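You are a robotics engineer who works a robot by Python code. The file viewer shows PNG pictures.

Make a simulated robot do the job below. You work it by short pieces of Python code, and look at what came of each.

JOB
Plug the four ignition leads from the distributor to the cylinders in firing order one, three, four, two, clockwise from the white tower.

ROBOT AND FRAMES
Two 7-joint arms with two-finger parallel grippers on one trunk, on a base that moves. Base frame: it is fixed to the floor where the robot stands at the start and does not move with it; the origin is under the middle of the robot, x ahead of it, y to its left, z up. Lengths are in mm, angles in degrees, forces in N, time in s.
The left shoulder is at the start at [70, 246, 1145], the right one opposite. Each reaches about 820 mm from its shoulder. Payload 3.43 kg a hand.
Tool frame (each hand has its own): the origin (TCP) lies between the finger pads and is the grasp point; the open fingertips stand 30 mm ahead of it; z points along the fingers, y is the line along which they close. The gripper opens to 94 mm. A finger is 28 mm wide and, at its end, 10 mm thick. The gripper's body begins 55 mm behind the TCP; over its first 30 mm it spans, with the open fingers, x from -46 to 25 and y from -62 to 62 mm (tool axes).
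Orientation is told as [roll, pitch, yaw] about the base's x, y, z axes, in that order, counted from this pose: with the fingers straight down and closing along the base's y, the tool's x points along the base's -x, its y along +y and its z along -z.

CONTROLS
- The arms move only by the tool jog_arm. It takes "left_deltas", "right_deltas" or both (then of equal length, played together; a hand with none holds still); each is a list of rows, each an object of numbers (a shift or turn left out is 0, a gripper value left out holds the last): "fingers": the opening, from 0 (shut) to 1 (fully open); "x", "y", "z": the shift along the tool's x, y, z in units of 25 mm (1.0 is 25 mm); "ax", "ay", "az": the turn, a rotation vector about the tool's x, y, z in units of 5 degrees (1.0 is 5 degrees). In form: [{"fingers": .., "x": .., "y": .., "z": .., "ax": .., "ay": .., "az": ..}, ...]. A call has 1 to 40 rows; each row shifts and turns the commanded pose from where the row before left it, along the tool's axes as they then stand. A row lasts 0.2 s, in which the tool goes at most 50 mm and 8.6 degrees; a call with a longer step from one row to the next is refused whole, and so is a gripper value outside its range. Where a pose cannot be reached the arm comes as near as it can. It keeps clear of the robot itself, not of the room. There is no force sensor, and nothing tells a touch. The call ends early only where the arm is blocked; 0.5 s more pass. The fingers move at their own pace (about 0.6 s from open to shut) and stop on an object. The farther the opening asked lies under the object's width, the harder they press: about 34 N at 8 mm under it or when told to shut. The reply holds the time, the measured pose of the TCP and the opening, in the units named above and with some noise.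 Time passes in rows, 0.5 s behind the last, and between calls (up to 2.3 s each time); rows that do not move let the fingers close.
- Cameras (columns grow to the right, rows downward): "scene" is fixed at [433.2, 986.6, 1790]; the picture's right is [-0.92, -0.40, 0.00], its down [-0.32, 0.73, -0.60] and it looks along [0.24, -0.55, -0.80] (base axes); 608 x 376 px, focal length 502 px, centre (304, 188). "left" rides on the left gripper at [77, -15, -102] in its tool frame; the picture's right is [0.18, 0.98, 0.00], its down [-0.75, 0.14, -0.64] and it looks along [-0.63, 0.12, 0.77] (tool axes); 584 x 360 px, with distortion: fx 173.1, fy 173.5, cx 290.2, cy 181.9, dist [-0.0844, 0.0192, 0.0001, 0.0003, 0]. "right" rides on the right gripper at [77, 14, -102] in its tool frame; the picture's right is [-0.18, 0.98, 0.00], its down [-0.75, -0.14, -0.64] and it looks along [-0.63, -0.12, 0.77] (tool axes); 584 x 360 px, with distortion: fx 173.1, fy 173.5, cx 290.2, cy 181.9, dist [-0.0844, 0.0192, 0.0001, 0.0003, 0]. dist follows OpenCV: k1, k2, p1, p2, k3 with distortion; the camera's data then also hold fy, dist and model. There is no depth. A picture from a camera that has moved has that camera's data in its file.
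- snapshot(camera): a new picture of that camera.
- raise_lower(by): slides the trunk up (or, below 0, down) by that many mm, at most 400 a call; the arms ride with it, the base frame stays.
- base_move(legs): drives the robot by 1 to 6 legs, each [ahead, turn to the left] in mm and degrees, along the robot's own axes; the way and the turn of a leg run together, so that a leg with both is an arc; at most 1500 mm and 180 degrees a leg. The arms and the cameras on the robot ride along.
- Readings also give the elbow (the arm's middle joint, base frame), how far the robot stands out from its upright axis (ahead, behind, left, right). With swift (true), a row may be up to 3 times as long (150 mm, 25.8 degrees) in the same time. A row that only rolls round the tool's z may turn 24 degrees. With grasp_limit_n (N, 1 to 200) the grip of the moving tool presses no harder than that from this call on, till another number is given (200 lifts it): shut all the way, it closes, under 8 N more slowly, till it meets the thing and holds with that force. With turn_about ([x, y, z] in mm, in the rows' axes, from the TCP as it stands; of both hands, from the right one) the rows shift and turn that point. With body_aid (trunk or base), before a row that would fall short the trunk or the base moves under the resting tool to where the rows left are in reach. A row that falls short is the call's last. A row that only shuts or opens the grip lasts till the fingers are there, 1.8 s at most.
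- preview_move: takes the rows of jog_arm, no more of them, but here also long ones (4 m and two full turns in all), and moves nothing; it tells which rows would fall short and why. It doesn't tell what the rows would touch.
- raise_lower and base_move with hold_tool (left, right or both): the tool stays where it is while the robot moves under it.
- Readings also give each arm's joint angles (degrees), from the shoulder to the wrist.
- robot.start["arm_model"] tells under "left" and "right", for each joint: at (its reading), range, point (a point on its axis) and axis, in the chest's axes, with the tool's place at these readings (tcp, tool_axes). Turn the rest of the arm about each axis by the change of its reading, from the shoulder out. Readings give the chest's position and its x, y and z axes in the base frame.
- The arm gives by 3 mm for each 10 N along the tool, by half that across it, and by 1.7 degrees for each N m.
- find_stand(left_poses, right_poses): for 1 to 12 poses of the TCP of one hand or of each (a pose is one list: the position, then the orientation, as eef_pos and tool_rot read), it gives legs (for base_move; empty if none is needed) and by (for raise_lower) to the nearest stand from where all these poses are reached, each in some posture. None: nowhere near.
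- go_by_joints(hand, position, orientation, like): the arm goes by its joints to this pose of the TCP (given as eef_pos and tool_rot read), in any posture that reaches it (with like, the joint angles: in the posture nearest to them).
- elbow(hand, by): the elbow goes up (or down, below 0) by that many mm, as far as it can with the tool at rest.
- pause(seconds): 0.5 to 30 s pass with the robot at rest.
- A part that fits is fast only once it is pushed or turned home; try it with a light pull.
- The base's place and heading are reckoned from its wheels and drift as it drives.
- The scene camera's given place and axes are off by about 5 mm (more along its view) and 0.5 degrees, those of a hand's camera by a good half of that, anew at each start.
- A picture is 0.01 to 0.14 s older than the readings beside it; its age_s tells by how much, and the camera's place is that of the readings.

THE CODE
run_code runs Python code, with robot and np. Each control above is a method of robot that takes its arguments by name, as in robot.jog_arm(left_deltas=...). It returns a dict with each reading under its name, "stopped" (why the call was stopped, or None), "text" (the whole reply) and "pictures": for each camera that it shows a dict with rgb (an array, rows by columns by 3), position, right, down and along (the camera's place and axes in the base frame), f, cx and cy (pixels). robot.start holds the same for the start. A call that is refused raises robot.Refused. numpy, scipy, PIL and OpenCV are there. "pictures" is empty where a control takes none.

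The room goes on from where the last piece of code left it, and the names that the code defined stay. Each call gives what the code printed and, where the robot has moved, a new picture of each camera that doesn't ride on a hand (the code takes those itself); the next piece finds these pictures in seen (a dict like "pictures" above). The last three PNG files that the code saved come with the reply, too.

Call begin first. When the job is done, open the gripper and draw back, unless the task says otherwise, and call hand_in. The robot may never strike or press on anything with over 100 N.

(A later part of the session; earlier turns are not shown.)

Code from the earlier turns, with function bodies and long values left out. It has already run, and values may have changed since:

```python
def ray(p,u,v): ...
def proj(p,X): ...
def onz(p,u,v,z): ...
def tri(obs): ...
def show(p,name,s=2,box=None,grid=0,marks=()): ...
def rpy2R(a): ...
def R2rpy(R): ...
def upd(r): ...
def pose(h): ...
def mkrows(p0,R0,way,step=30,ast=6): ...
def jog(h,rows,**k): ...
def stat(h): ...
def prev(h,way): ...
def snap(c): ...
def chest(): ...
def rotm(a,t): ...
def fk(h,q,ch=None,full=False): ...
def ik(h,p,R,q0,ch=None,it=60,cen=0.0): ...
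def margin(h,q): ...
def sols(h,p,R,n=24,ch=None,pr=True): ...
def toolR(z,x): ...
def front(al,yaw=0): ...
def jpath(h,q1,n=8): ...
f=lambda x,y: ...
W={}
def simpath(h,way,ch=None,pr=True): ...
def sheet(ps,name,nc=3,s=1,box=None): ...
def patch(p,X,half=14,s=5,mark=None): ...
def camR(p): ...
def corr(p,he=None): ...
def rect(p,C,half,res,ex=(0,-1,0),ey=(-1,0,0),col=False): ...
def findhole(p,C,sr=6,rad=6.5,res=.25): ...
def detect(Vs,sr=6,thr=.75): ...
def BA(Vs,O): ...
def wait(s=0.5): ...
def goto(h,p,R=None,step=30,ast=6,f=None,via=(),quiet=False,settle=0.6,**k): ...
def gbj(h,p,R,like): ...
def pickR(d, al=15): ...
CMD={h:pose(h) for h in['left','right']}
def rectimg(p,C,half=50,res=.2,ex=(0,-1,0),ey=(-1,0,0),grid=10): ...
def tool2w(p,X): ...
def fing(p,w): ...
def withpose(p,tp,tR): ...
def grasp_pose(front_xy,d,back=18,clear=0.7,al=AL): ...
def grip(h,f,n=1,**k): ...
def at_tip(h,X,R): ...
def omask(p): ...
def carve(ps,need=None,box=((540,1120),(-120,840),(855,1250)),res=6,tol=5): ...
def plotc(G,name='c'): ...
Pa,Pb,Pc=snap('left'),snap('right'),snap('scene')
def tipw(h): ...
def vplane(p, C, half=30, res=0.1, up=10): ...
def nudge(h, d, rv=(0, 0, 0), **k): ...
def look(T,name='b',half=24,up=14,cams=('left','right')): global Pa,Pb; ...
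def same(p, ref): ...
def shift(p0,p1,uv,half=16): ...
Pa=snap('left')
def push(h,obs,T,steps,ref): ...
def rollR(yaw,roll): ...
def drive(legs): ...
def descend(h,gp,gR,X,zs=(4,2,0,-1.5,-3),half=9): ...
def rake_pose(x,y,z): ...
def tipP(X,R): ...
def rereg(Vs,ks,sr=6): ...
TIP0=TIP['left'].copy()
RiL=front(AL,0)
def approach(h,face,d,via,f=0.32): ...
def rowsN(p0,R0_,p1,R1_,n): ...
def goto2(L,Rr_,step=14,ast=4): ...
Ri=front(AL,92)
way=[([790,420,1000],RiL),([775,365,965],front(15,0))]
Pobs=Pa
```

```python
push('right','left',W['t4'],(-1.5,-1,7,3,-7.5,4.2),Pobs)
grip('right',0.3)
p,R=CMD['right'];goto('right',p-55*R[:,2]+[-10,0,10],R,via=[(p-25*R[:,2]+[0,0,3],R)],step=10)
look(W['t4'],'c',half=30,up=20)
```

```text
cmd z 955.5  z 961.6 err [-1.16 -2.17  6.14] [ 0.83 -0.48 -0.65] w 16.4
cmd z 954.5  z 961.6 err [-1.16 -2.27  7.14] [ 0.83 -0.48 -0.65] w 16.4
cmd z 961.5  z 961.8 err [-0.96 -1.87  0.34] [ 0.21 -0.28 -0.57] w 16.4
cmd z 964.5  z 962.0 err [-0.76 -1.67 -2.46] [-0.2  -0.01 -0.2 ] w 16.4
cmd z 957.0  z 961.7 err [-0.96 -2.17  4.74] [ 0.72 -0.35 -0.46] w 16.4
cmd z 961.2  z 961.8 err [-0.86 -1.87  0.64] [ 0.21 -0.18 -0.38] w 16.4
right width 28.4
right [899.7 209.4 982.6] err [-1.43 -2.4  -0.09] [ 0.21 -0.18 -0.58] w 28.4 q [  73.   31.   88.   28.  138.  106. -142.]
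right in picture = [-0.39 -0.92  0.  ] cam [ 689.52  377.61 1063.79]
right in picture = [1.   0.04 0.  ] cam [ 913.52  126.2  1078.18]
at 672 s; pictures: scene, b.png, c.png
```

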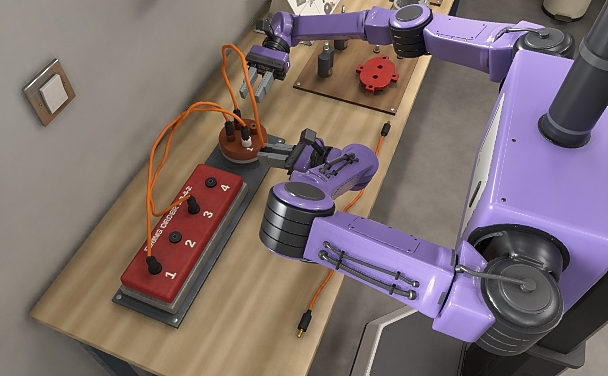

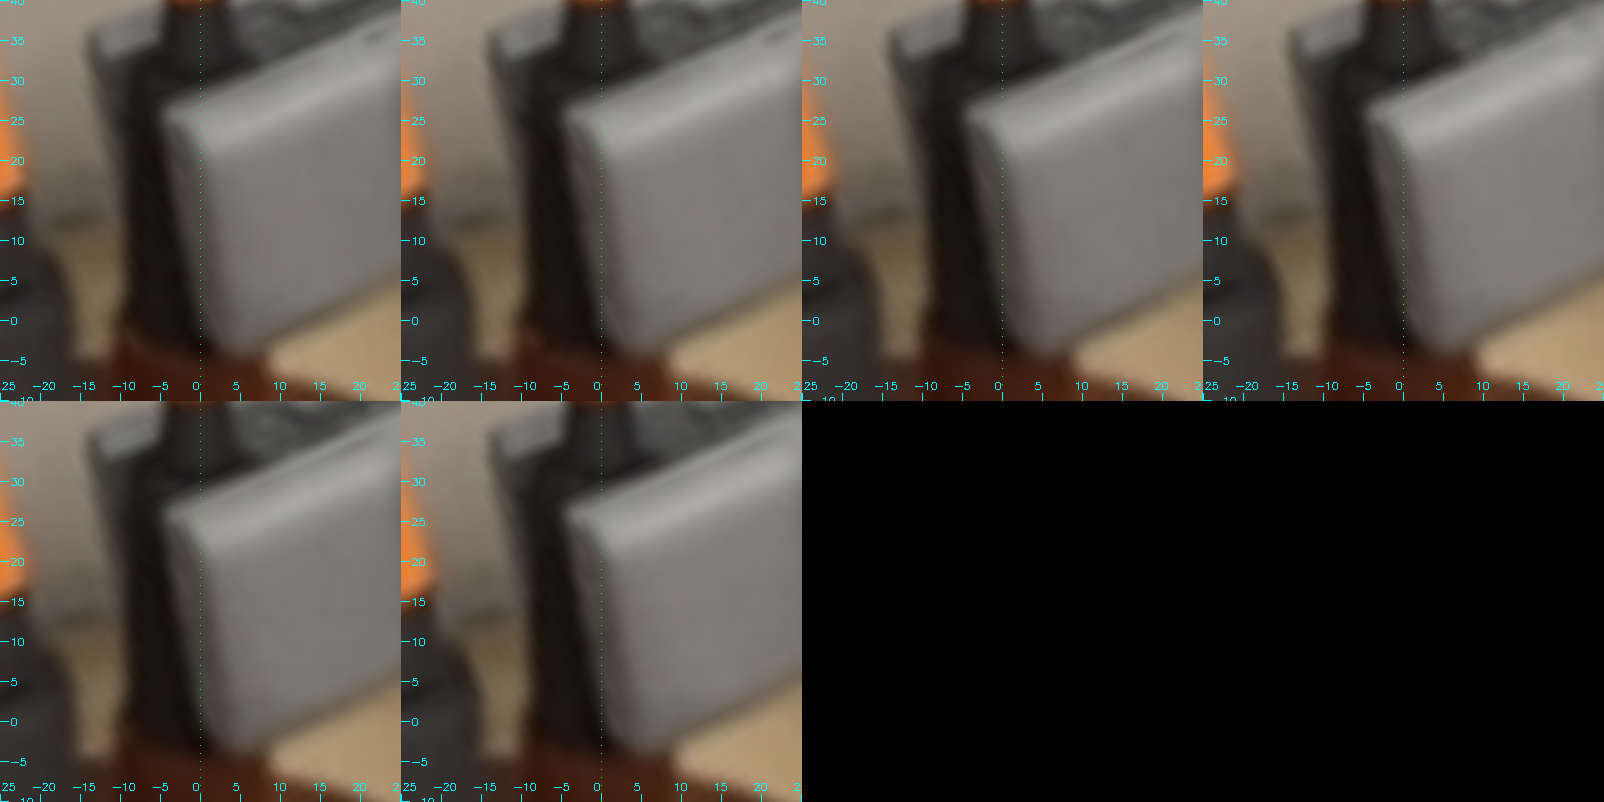

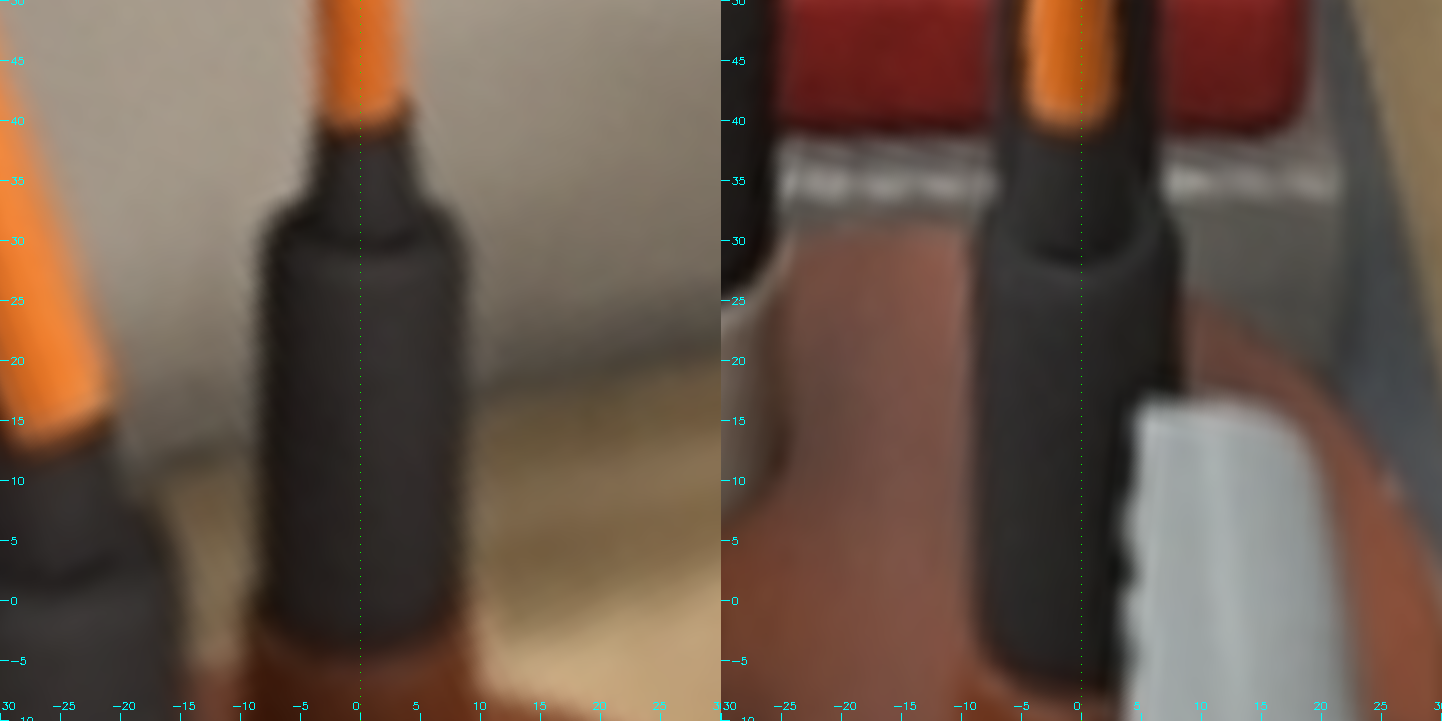

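```python
way=[([795,440,1000],RiL),(at_tip('left',W['c4']+[2,1.5,30],RiL),RiL),(at_tip('left',W['c4']+[2,1.5,8],RiL),RiL)]
if simpath('left',way): goto('left',*way[-1],via=way[:-1],step=10)
way=[([800,170,1010],front(28,92)),([745,250,990],front(28,80)),([770,330,950],front(22,60))]
simpath('right',way);prev('right',way)
```

```text
[ 795.  440. 1000.] True 31 [ 97.  15.  55. 110. -26. 100.  92.] el [ 578.  719. 1225.]
[858. 460. 998.] True 42 [ 93.  19.  59.  99. -23.  86.  93.] el [ 575.  733. 1206.]
[858. 460. 976.] True 41 [ 90.  18.  59.  97. -26.  86.  94.] el [ 575.  730. 1189.]
left [858.  459.9 975.8] err [-2.41 -2.34  1.  ] [ 0.27 -0.   -0.13] w 16.6 q [ 94.  15.  54.  97. -22.  86.  98.]
[ 800.  170. 1010.] True 29 [  78.   65.   88.   81.  129.   80. -116.] el [ 490.  -84. 1174.]
[745. 250. 990.] True 33 [ 72.  73.  89. 109. 131.  45. -90.] el [ 454. -104. 1170.]
[770. 330. 950.] True 32 [ 74.  61.  77. 112. 127.   1. -56.] el [ 501.  -73. 1153.]
every row is in reach
at 676 s; pictures: scene
```

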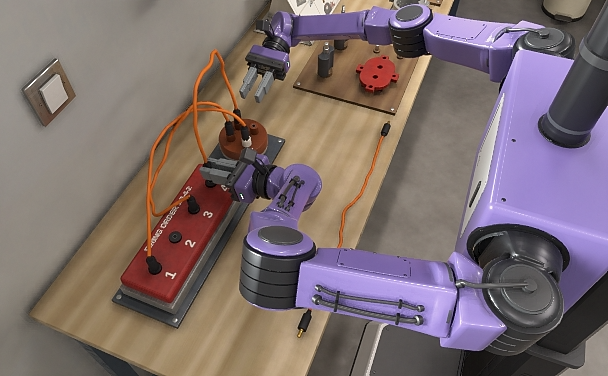

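```python
way=[([800,170,1010],front(28,92)),([745,250,990],front(28,85)),([768,335,948],front(22,75))]
if simpath('right',way): goto('right',*way[-1],via=way[:-1],step=22,ast=4)
look(W['c4'],half=25,up=15,cams=('right','left'));show(Pa,'a',2,grid=50)
```

```text
[ 800.  170. 1010.] True 29 [  78.   65.   88.   81.  129.   80. -116.] el [ 490.  -84. 1174.]
[745. 250. 990.] True 33 [ 73.  71.  90. 105. 131.  52. -96.] el [ 463. -100. 1168.]
[768. 335. 948.] True 30 [ 61.  58.  95. 103. 134.  27. -86.] el [ 499.  -64. 1121.]
right [768. 335. 948.] err [-1.4 -2.3  0.9] [ 0.17 -0.12 -0.39] w 28.4 q [ 68.  59.  86. 103. 145.  25. -93.]
right in picture = [ 0.85 -0.53  0.  ] cam [ 762.28  267.24 1055.79]
right in picture = [-0.13 -0.99  0.  ] cam [ 767.59  473.14 1071.85]
at 681 s; pictures: scene, b.png, a.png
```

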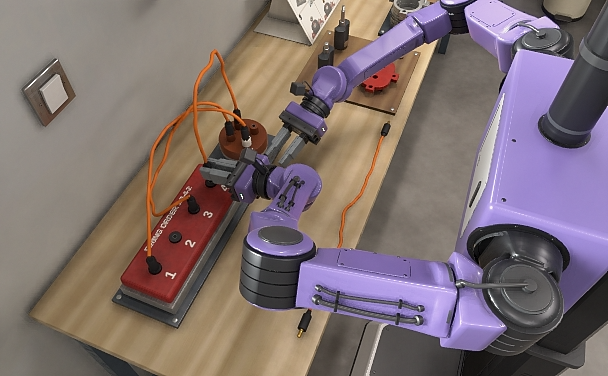

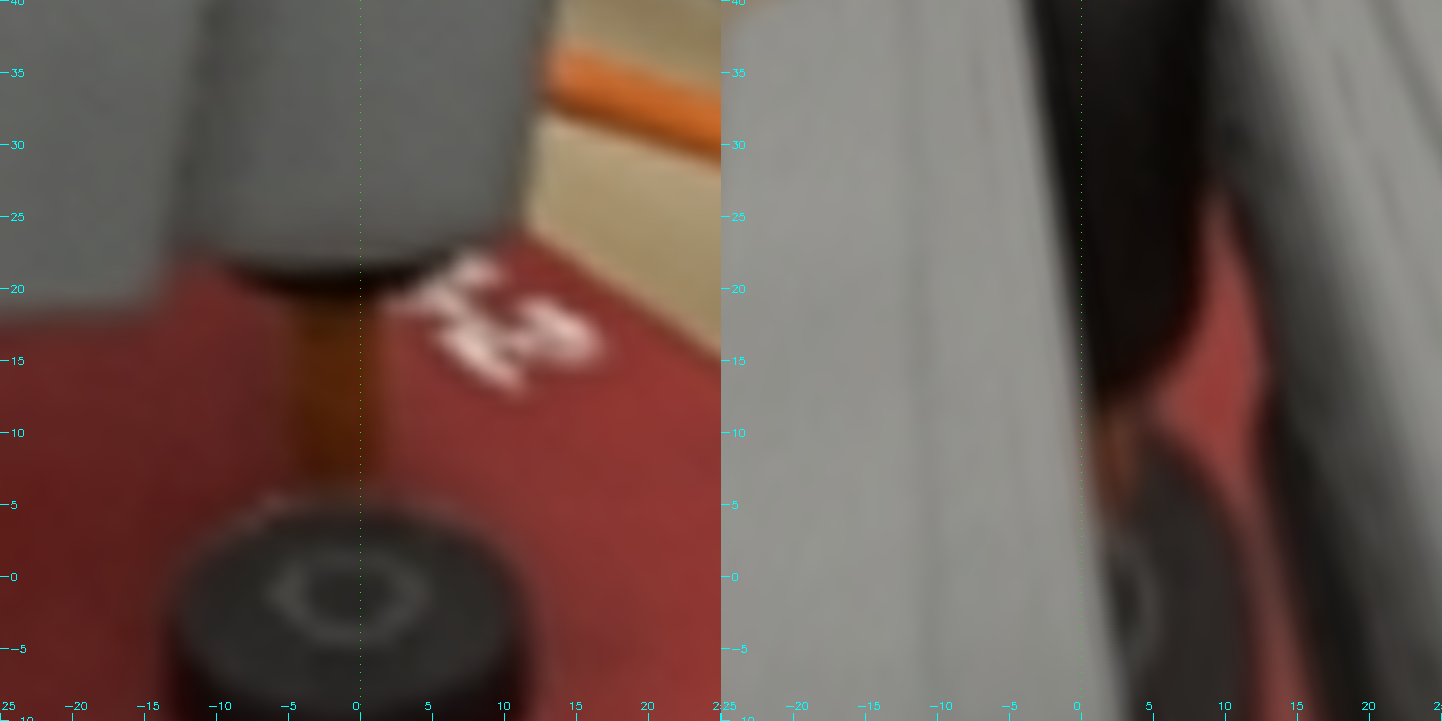

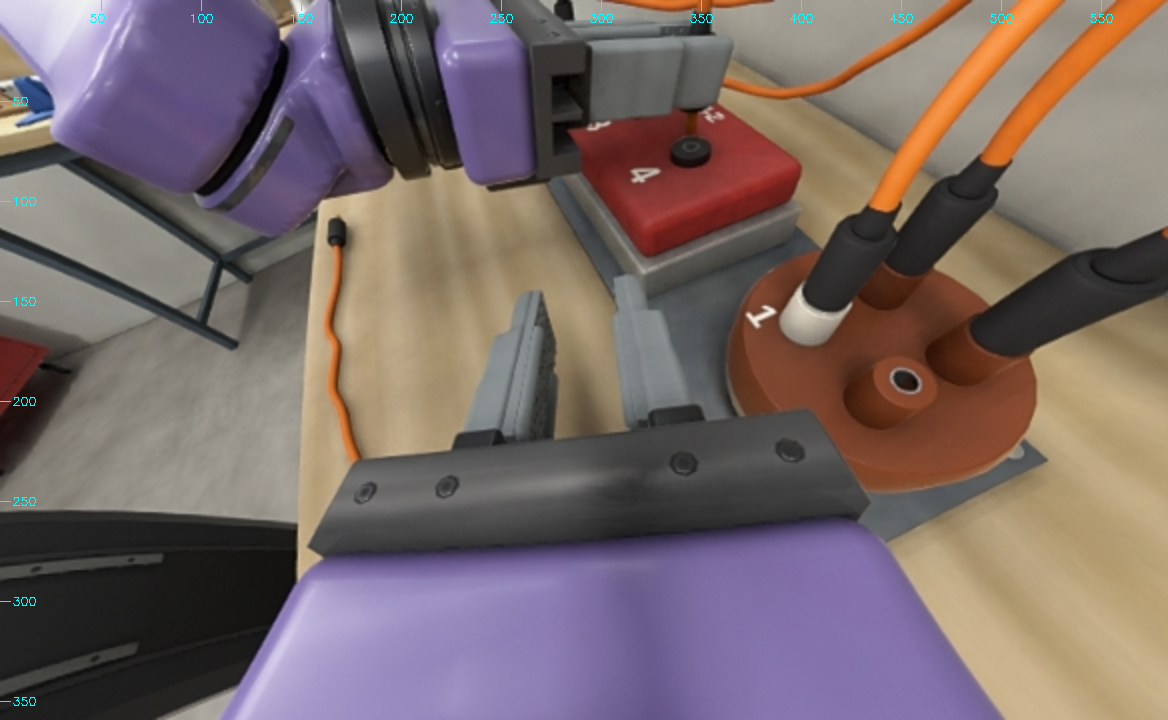

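```python
Pobs=Pa
nudge('left',[0.9,0.3,-3])
push('left','right',W['c4'],(-5,-4,-3,-2),Pobs)
```

```text
left [858.9 460.2 972.8] err [-2.61 -2.34 -0.7 ] [ 0.29  0.1  -0.03] w 16.6 q [ 94.  15.  53.  97. -23.  86.  99.]
cmd z 967.8  z 969.5 err [-1.51 -0.94  1.7 ] [ 0.29  0.1  -0.03] w 16.6
cmd z 963.8  z 965.1 err [-3.41 -1.44  1.3 ] [ 0.18 -0.3  -0.22] w 16.6
cmd z 960.8  z 963.8 err [-2.71 -0.54  3.  ] [ 0.22 -0.2  -0.22] w 16.6
cmd z 958.8  z 960.9 err [-2.71 -1.34  2.1 ] [ 0.2  -0.5  -0.12] w 16.6
at 687 s; pictures: scene, b.png
```

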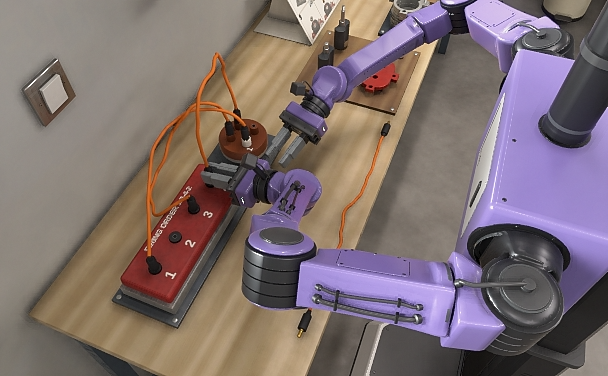

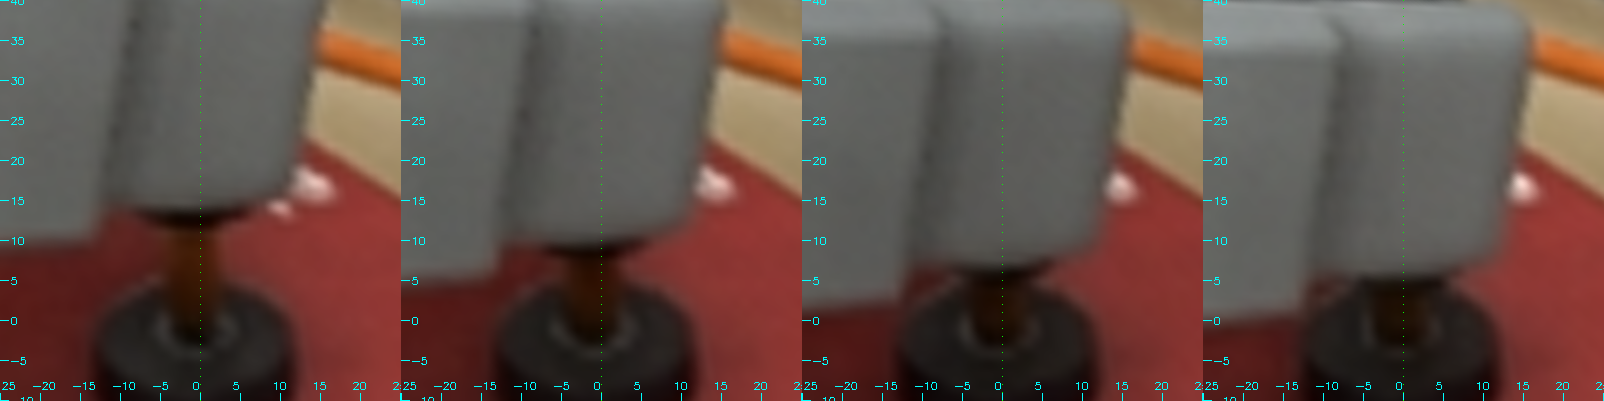

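```python
push('left','right',W['c4'],(-3,-3,-2,-2,-1.5,-1.5,-1),Pobs)
```

```text
cmd z 955.8  z 957.3 err [-3.61 -1.94  1.5 ] [ 0.24 -0.5  -0.23] w 16.6
cmd z 952.8  z 956.3 err [-3.81 -1.94  3.5 ] [ 0.24 -0.6  -0.12] w 16.6
cmd z 950.8  z 955.1 err [-1.91 -1.24  4.3 ] [ 0.23 -0.8  -0.02] w 16.6
cmd z 948.8  z 953.5 err [-4.41 -1.14  4.7 ] [ 0.21 -0.7  -0.12] w 16.6
cmd z 947.3  z 951.5 err [-3.61 -1.24  4.2 ] [ 0.18 -0.6  -0.12] w 16.6
cmd z 945.8  z 951.2 err [-3.61 -1.34  5.4 ] [ 0.23 -0.8   0.08] w 16.6
cmd z 944.8  z 951.2 err [-3.71 -1.34  6.4 ] [ 0.19 -0.9  -0.02] w 16.6
at 695 s; pictures: scene, b.png
```

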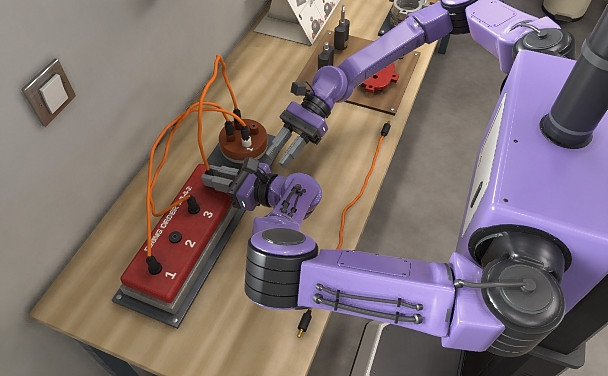

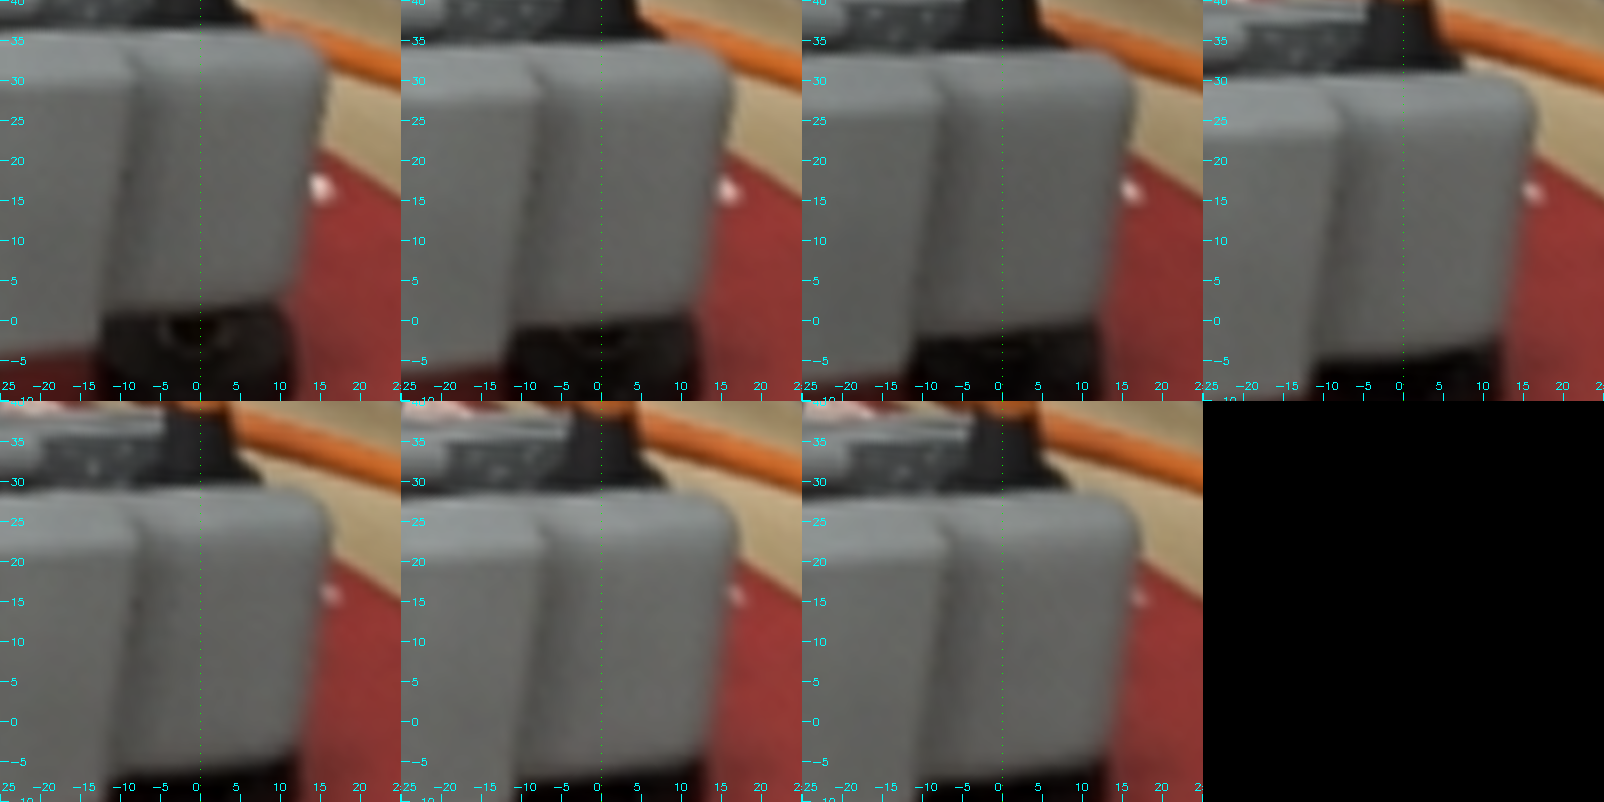

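```python
push('left','right',W['c4'],(6,3.3,-7.8,4),Pobs)
grip('left',0.32)
p,R=CMD['left'];goto('left',p-50*R[:,2]+[0,0,8],R,step=10)
look(W['c4'],'c',half=30,up=20,cams=('right','left'));show(Pb,'a',2)
```

```text
cmd z 950.8  z 951.5 err [-3.21 -1.34  0.7 ] [ 0.23 -0.1  -0.12] w 16.6
cmd z 954.1  z 952.2 err [-3.51 -1.64 -1.9 ] [ 0.26  0.6  -0.03] w 16.6
cmd z 946.3  z 951.1 err [-3.31 -2.24  4.8 ] [ 0.15 -0.8  -0.22] w 16.6
cmd z 950.3  z 951.3 err [-2.91 -2.24  1.  ] [ 0.22 -0.2  -0.02] w 16.6
left width 30.6
left [810.  460.2 968.7] err [-2.7  -3.04 -0.2 ] [ 0.22 -0.2  -0.02] w 30.6 q [ 96.  15.  51. 106. -27.  96.  98.]
right in picture = [ 0.85 -0.53  0.  ] cam [ 761.58  268.04 1056.89]
right in picture = [-0.09 -1.    0.  ] cam [ 719.5   473.45 1064.31]
at 704 s; pictures: scene, b.png, c.png, a.png
```

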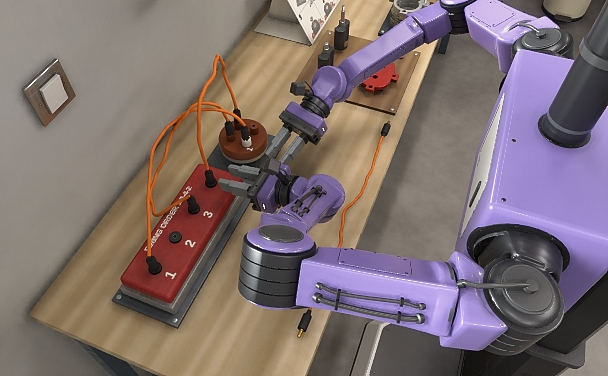

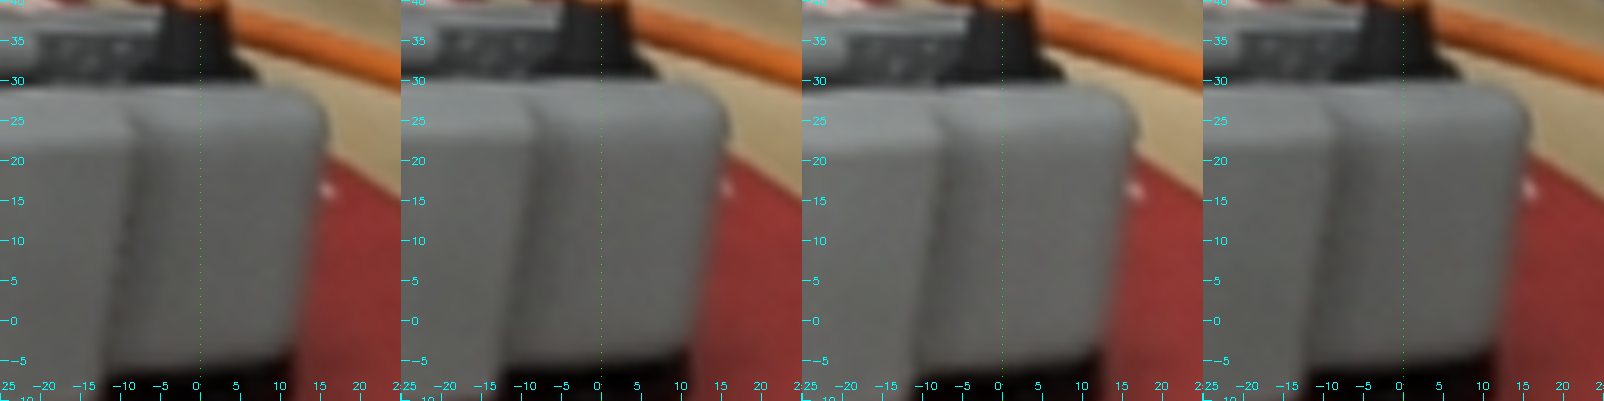

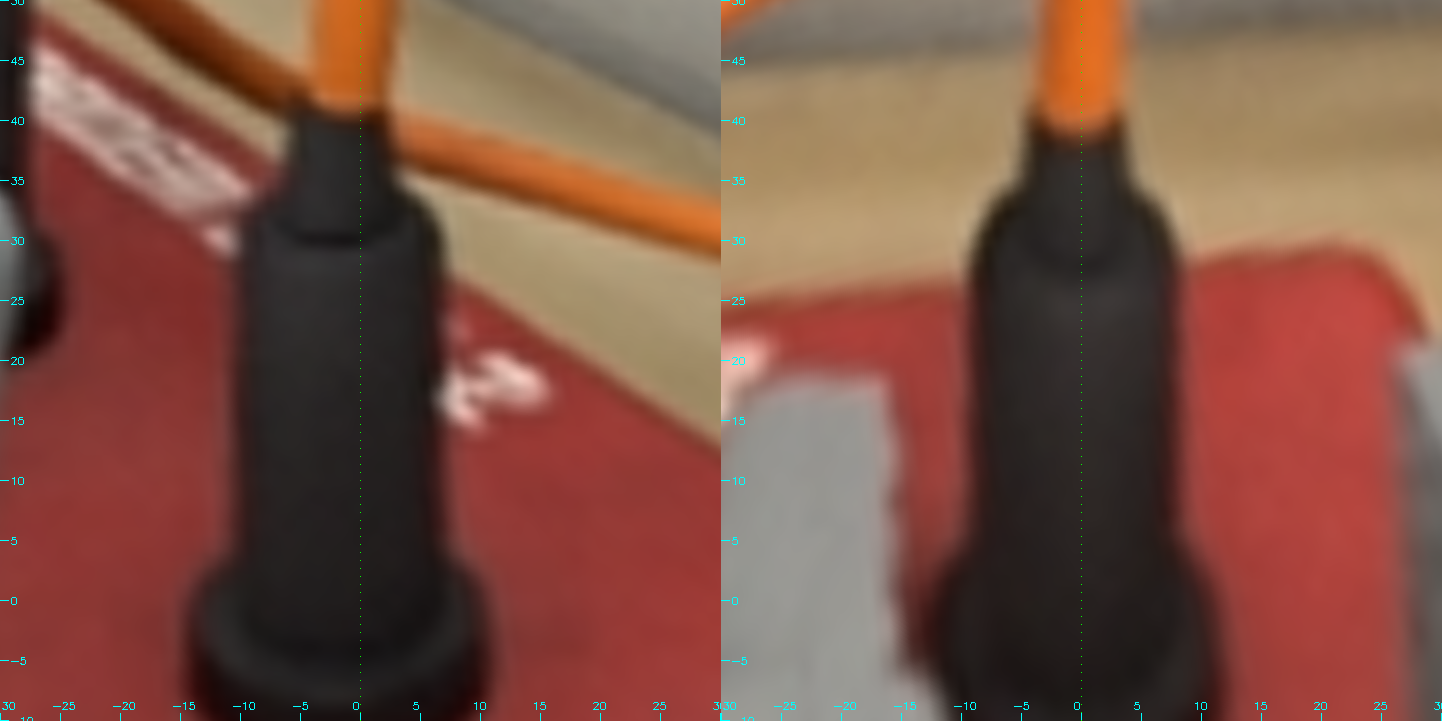

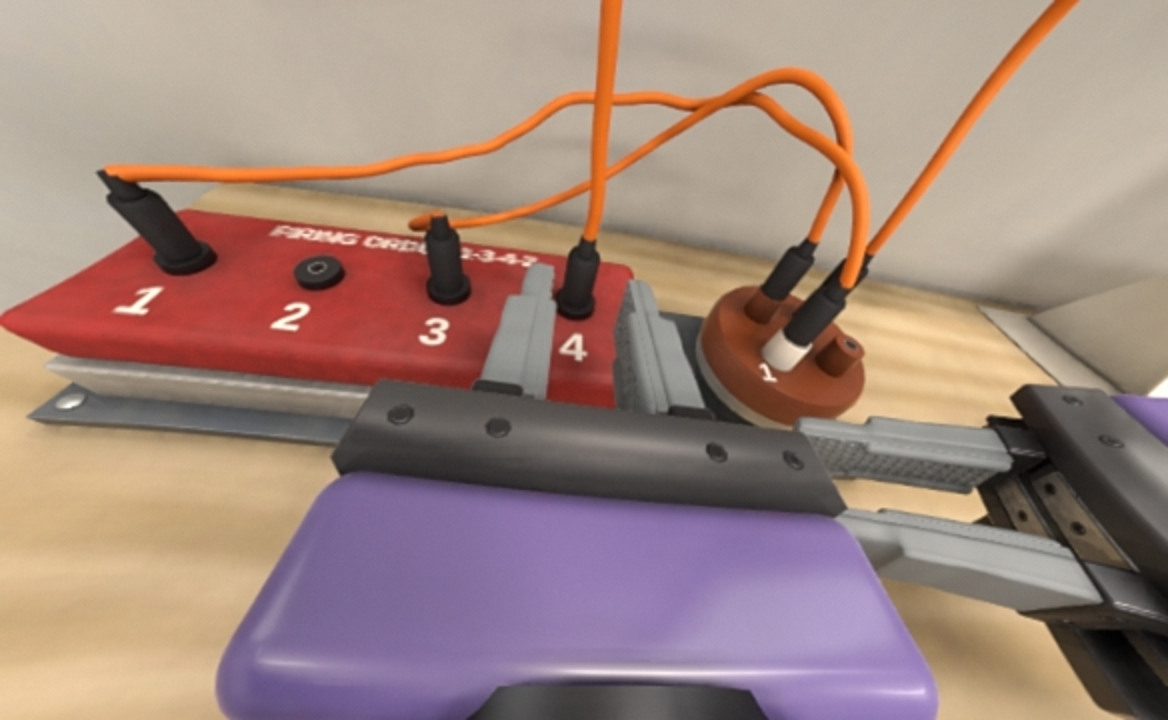

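```python
way=[([735,270,990],front(45,85)),([660,130,975],front(75,90)),([603,55,940],front(78,90))]
if simpath('right',way): goto('right',*way[-1],via=way[:-1],step=22,ast=4,f=0.9)
way=[([760,520,1000],front(45,0)),([670,640,970],front(78,-45)),([585,700,940],front(78,-90))]
if simpath('left',way): goto('left',*way[-1],via=way[:-1],step=22,ast=4,f=0.9)
G1=snap('left');G2=snap('right')
sheet([rectimg(G1,[580,645,861],40,.12),rectimg(G2,[600,95,861],40,.12)],'b',2)
print(corr(G1)['position'],corr(G2)['position'])
```

```text
[735. 270. 990.] True 33 [100.  65.  65. 111. 114.  49. -71.] el [ 489.  -85. 1218.]
[660. 130. 975.] True 19 [117.  84.  54. 125.  74.  84. -73.] el [ 401. -125. 1214.]
[603.  55. 940.] True 14 [112. 105.  55. 130.  60.  92. -88.] el [ 305. -132. 1170.]
right [603.  55. 940.] err [-3.4 -0.7 -0.8] [ 0.1   0.1  -0.48] w 85.1 q [114. 106.  54. 130.  59.  93. -88.]
[ 760.  520. 1000.] True 23 [105.  37.  63. 121.  20.  78.  75.] el [ 527.  817. 1256.]
[670. 640. 970.] True 18 [116.  63.  53. 123.  71.  71. -11.] el [ 425.  904. 1255.]
[585. 700. 940.] True 13 [118.  86.  46. 131.  67.  81. -74.] el [ 326.  937. 1207.]
left [585. 700. 940.] err [-3.3 -2.5  0.1] [ 0.2  -0.2  -0.06] w 84.6 q [128.  85.  35. 132.  67.  80. -72.]
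[ 598.32  644.91 1059.7 ] [ 613.39  106.7  1051.71]
at 717 s; pictures: scene, b.png
```

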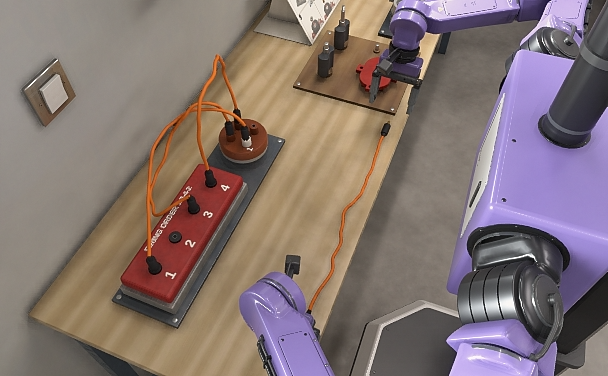

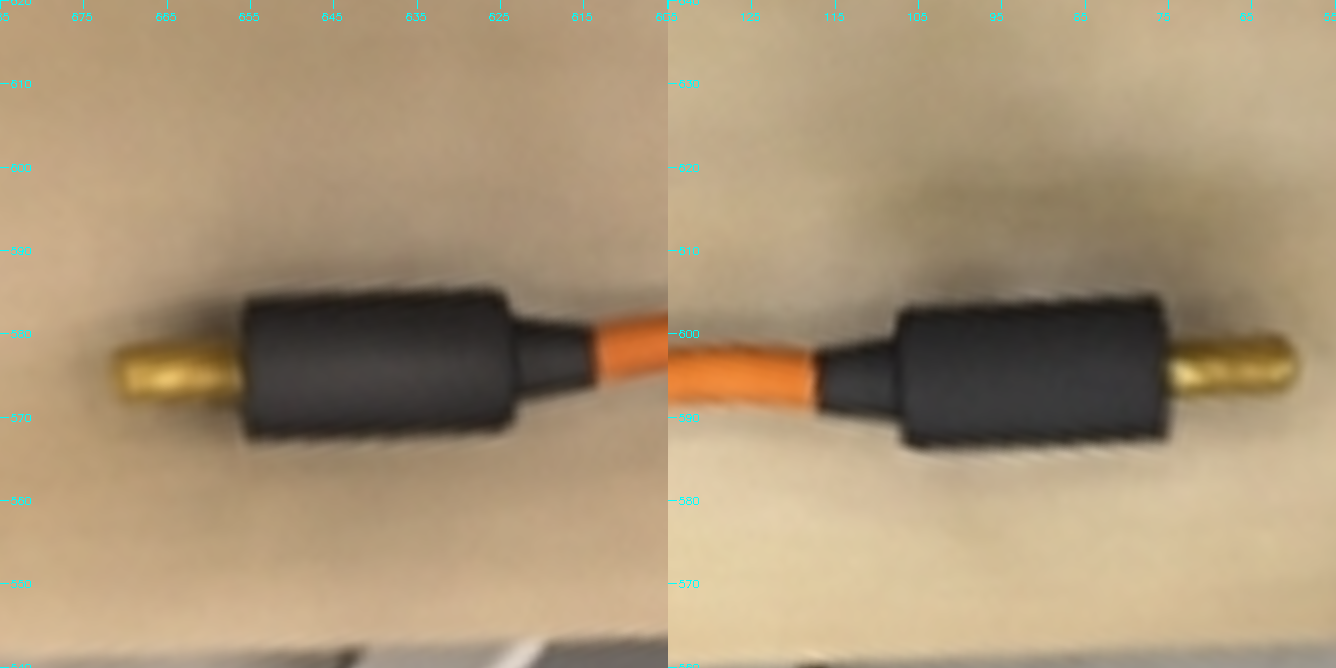

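```python
gpR,gRR,QR=approach('right',[598,75.5],[0.04,-1],[],f=0.33)
gpL,gRL,QL=approach('left',[577.7,656],[-0.04,1],[],f=0.33)
sheet([QL,QR],'a',2,6,(235,100,345,200))
```

```text
[597. 100. 911.] True 8 [107.  81.  50. 136.  38.  99. -61.] el [ 415. -121. 1207.]
[597. 100. 883.] True 10 [103.  78.  49. 134.  37.  94. -57.] el [ 427. -117. 1204.]
right [597.  100.2 911.3] err [-2.01 -0.32  1.04] [ 0.02 -0.39 -0.01] w 30.7 q [109.  81.  48. 137.  38.  99. -60.]
2 err [-0.81 -1.72 -1.16] moved fraction 1.00
0.5 err [-1.21 -1.12 -0.86] moved fraction 0.78
-1 err [-0.01 -0.92 -0.56] moved fraction 1.15
-2.5 err [-0.01 -0.82  0.94] moved fraction 0.01
[579. 631. 911.] True 10 [116.  47.  42. 132.  58.  82. -34.] el [ 483.  856. 1280.]
[579. 631. 883.] True 14 [111.  45.  41. 130.  55.  79. -31.] el [ 494.  851. 1264.]
left [578.7 631.3 911.3] err [-2.89 -0.58  0.34] [ 0.22 -0.38  0.03] w 30.8 q [116.  47.  42. 133.  58.  82. -33.]
2 err [-4.59 -1.68  0.84] moved fraction 1.00
0.5 err [-2.69 -1.18  0.54] moved fraction 1.18
-1 err [-4.39 -2.08  1.34] moved fraction 1.30
-2.5 err [-2.19 -1.58  1.64] moved fraction 0.43
at 733 s; pictures: scene, a.png
```

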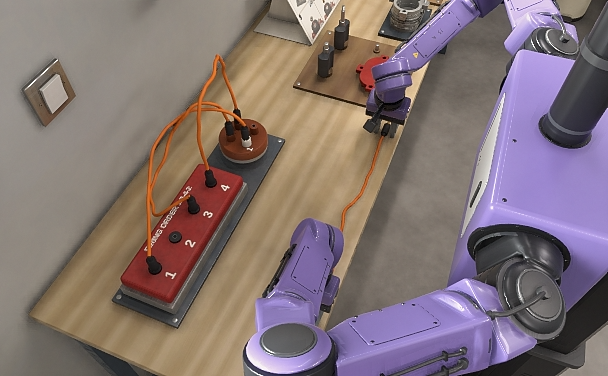

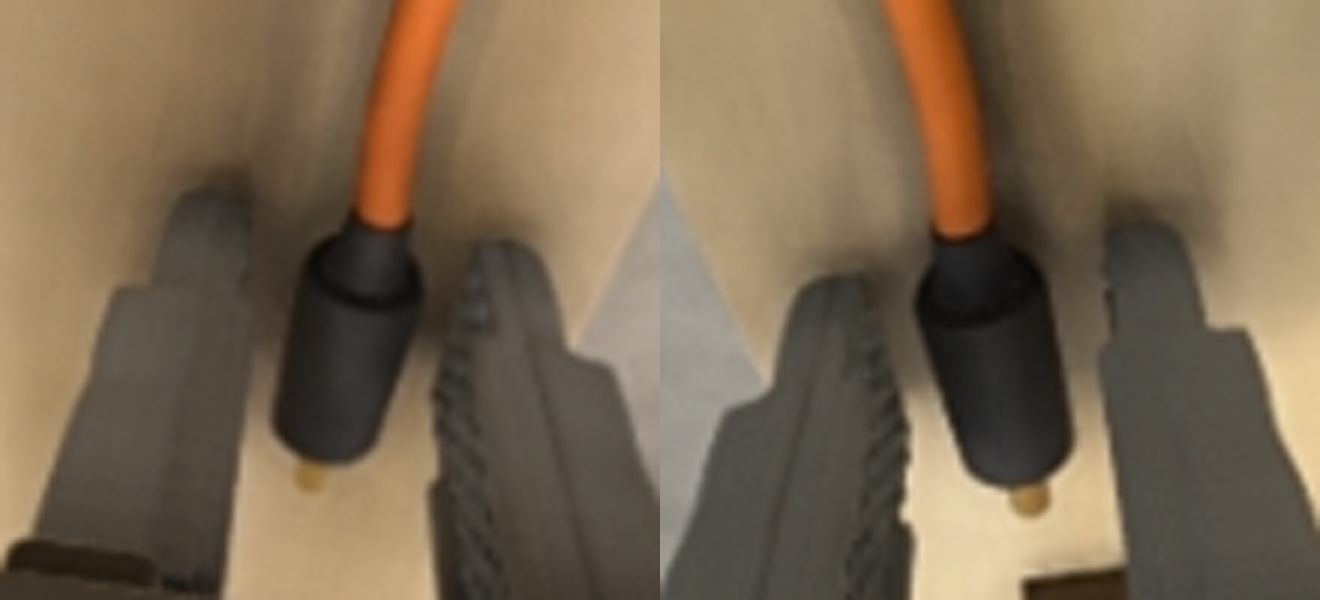

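```python
goto('right',gpR+[0,0,-0.7],gRR,quiet=True);goto('left',gpL+[0,0,-1.3],gRL,quiet=True)
grip('right',0);grip('left',0);TIP={'left':TIP0.copy(),'right':TIP0.copy()}
ims=[]
goto2(([595,622,935],gRL),([610,120,935],gRR))
goto2(([670,625,985],front(85,-85)),([690,160,985],front(85,92)));ims.append(snap('scene'))
goto2(([740,630,1040],front(60,-55)),([780,200,1020],front(50,92)));ims.append(snap('scene'))
goto2(([790,630,1050],front(45,0)),([830,225,1020],front(20,92)));ims.append(snap('scene'))
sheet(ims,'a',3,2,(100,0,400,330))
```

```text
right width 16.3
left width 16.4
left err [-2.1 -2.1 -0.5] w 16.4 [118.  45.  45. 131.  63.  84. -36.]
right err [-0.8 -1.2 -0.9] w 16.3 [111.  76.  50. 136.  43. 101. -59.]
left err [-2.1 -0.5 -0.4] w 16.4 [118.  55.  54. 119.  78.  79. -54.]
right err [-0.2 -1.5  0.5] w 16.3 [108.  70.  64. 120.  68.  90. -67.]
left err [-2.4 -1.3  0.2] w 16.4 [114.  66.  63. 114.  88.  61. -32.]
right err [-2.  -2.3 -0.2] w 16.3 [ 96.  65.  76.  96. 108.  74. -90.]
left err [-2.9 -2.3  0.2] w 16.4 [112.  57.  62. 122.  31.  68.  58.]
right err [-1.9 -0.3 -0.7] w 16.3 [  78.   56.   87.   74.  139.   77. -119.]
at 750 s; pictures: scene, a.png
```

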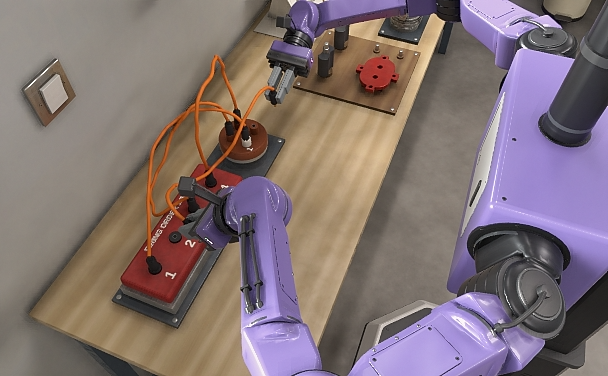

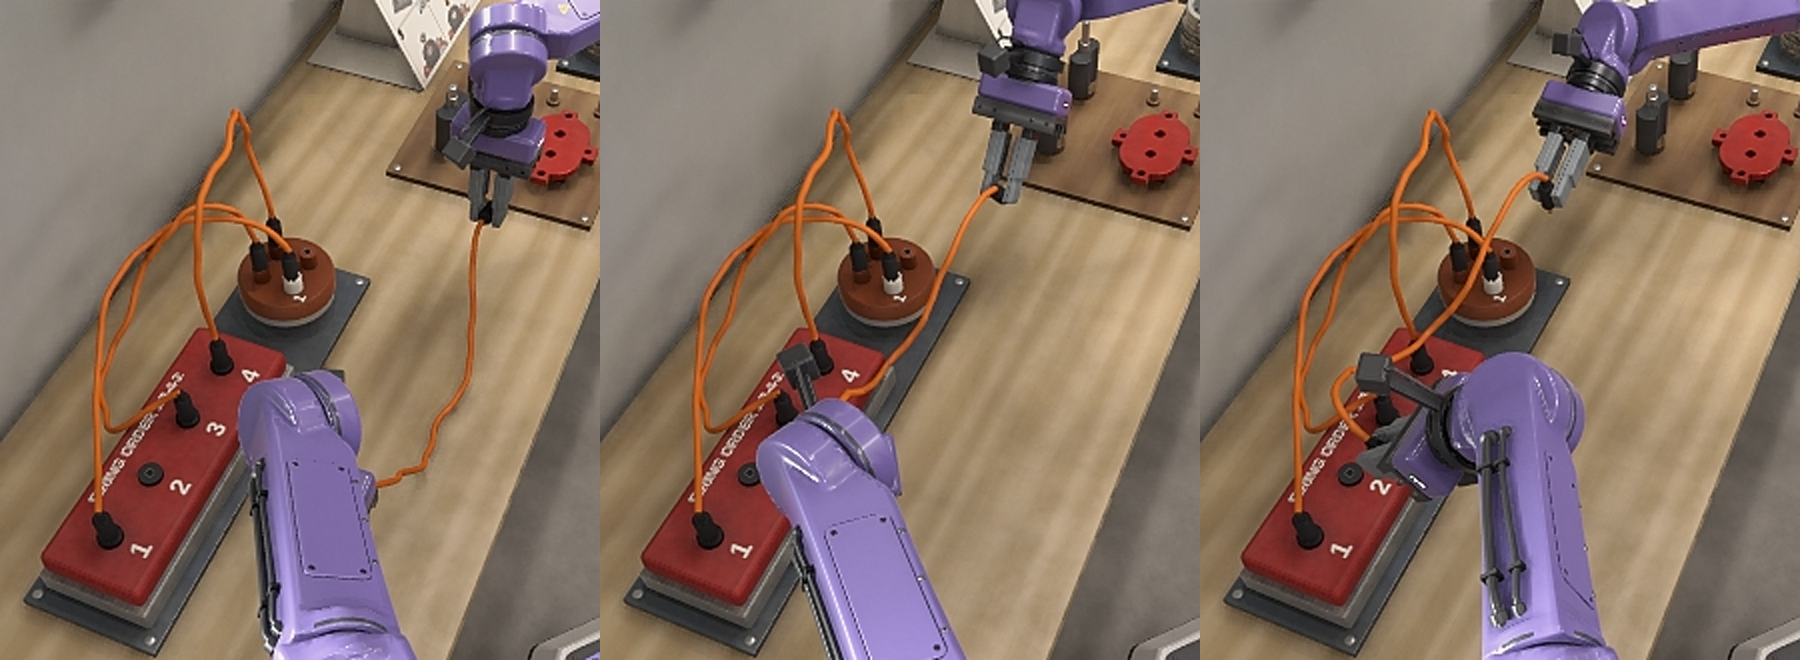

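```python
goto2(([800,600,1030],front(20,0)),(at_tip('right',W['t2']+[0,2.5,22],Ri),Ri),step=10,ast=3)
look(W['t2'],half=35,up=25);show(Pa,'a',2.5,grid=50);show(Pb,'c',2)
```

```text
left err [-2.7 -1.6 -0.9] w 16.4 [101.  52.  58. 125. -17.  75.  85.]
right err [-2.01 -3.24 -0.58] w 16.3 [  73.   43.   90.   58.  144.   83. -127.]
right in picture = [-0.92 -0.4   0.  ] cam [ 723.81  612.12 1137.58]
right in picture = [0.99 0.14 0.  ] cam [ 880.6   179.48 1097.16]
at 753 s; pictures: scene, b.png, a.png, c.png
```

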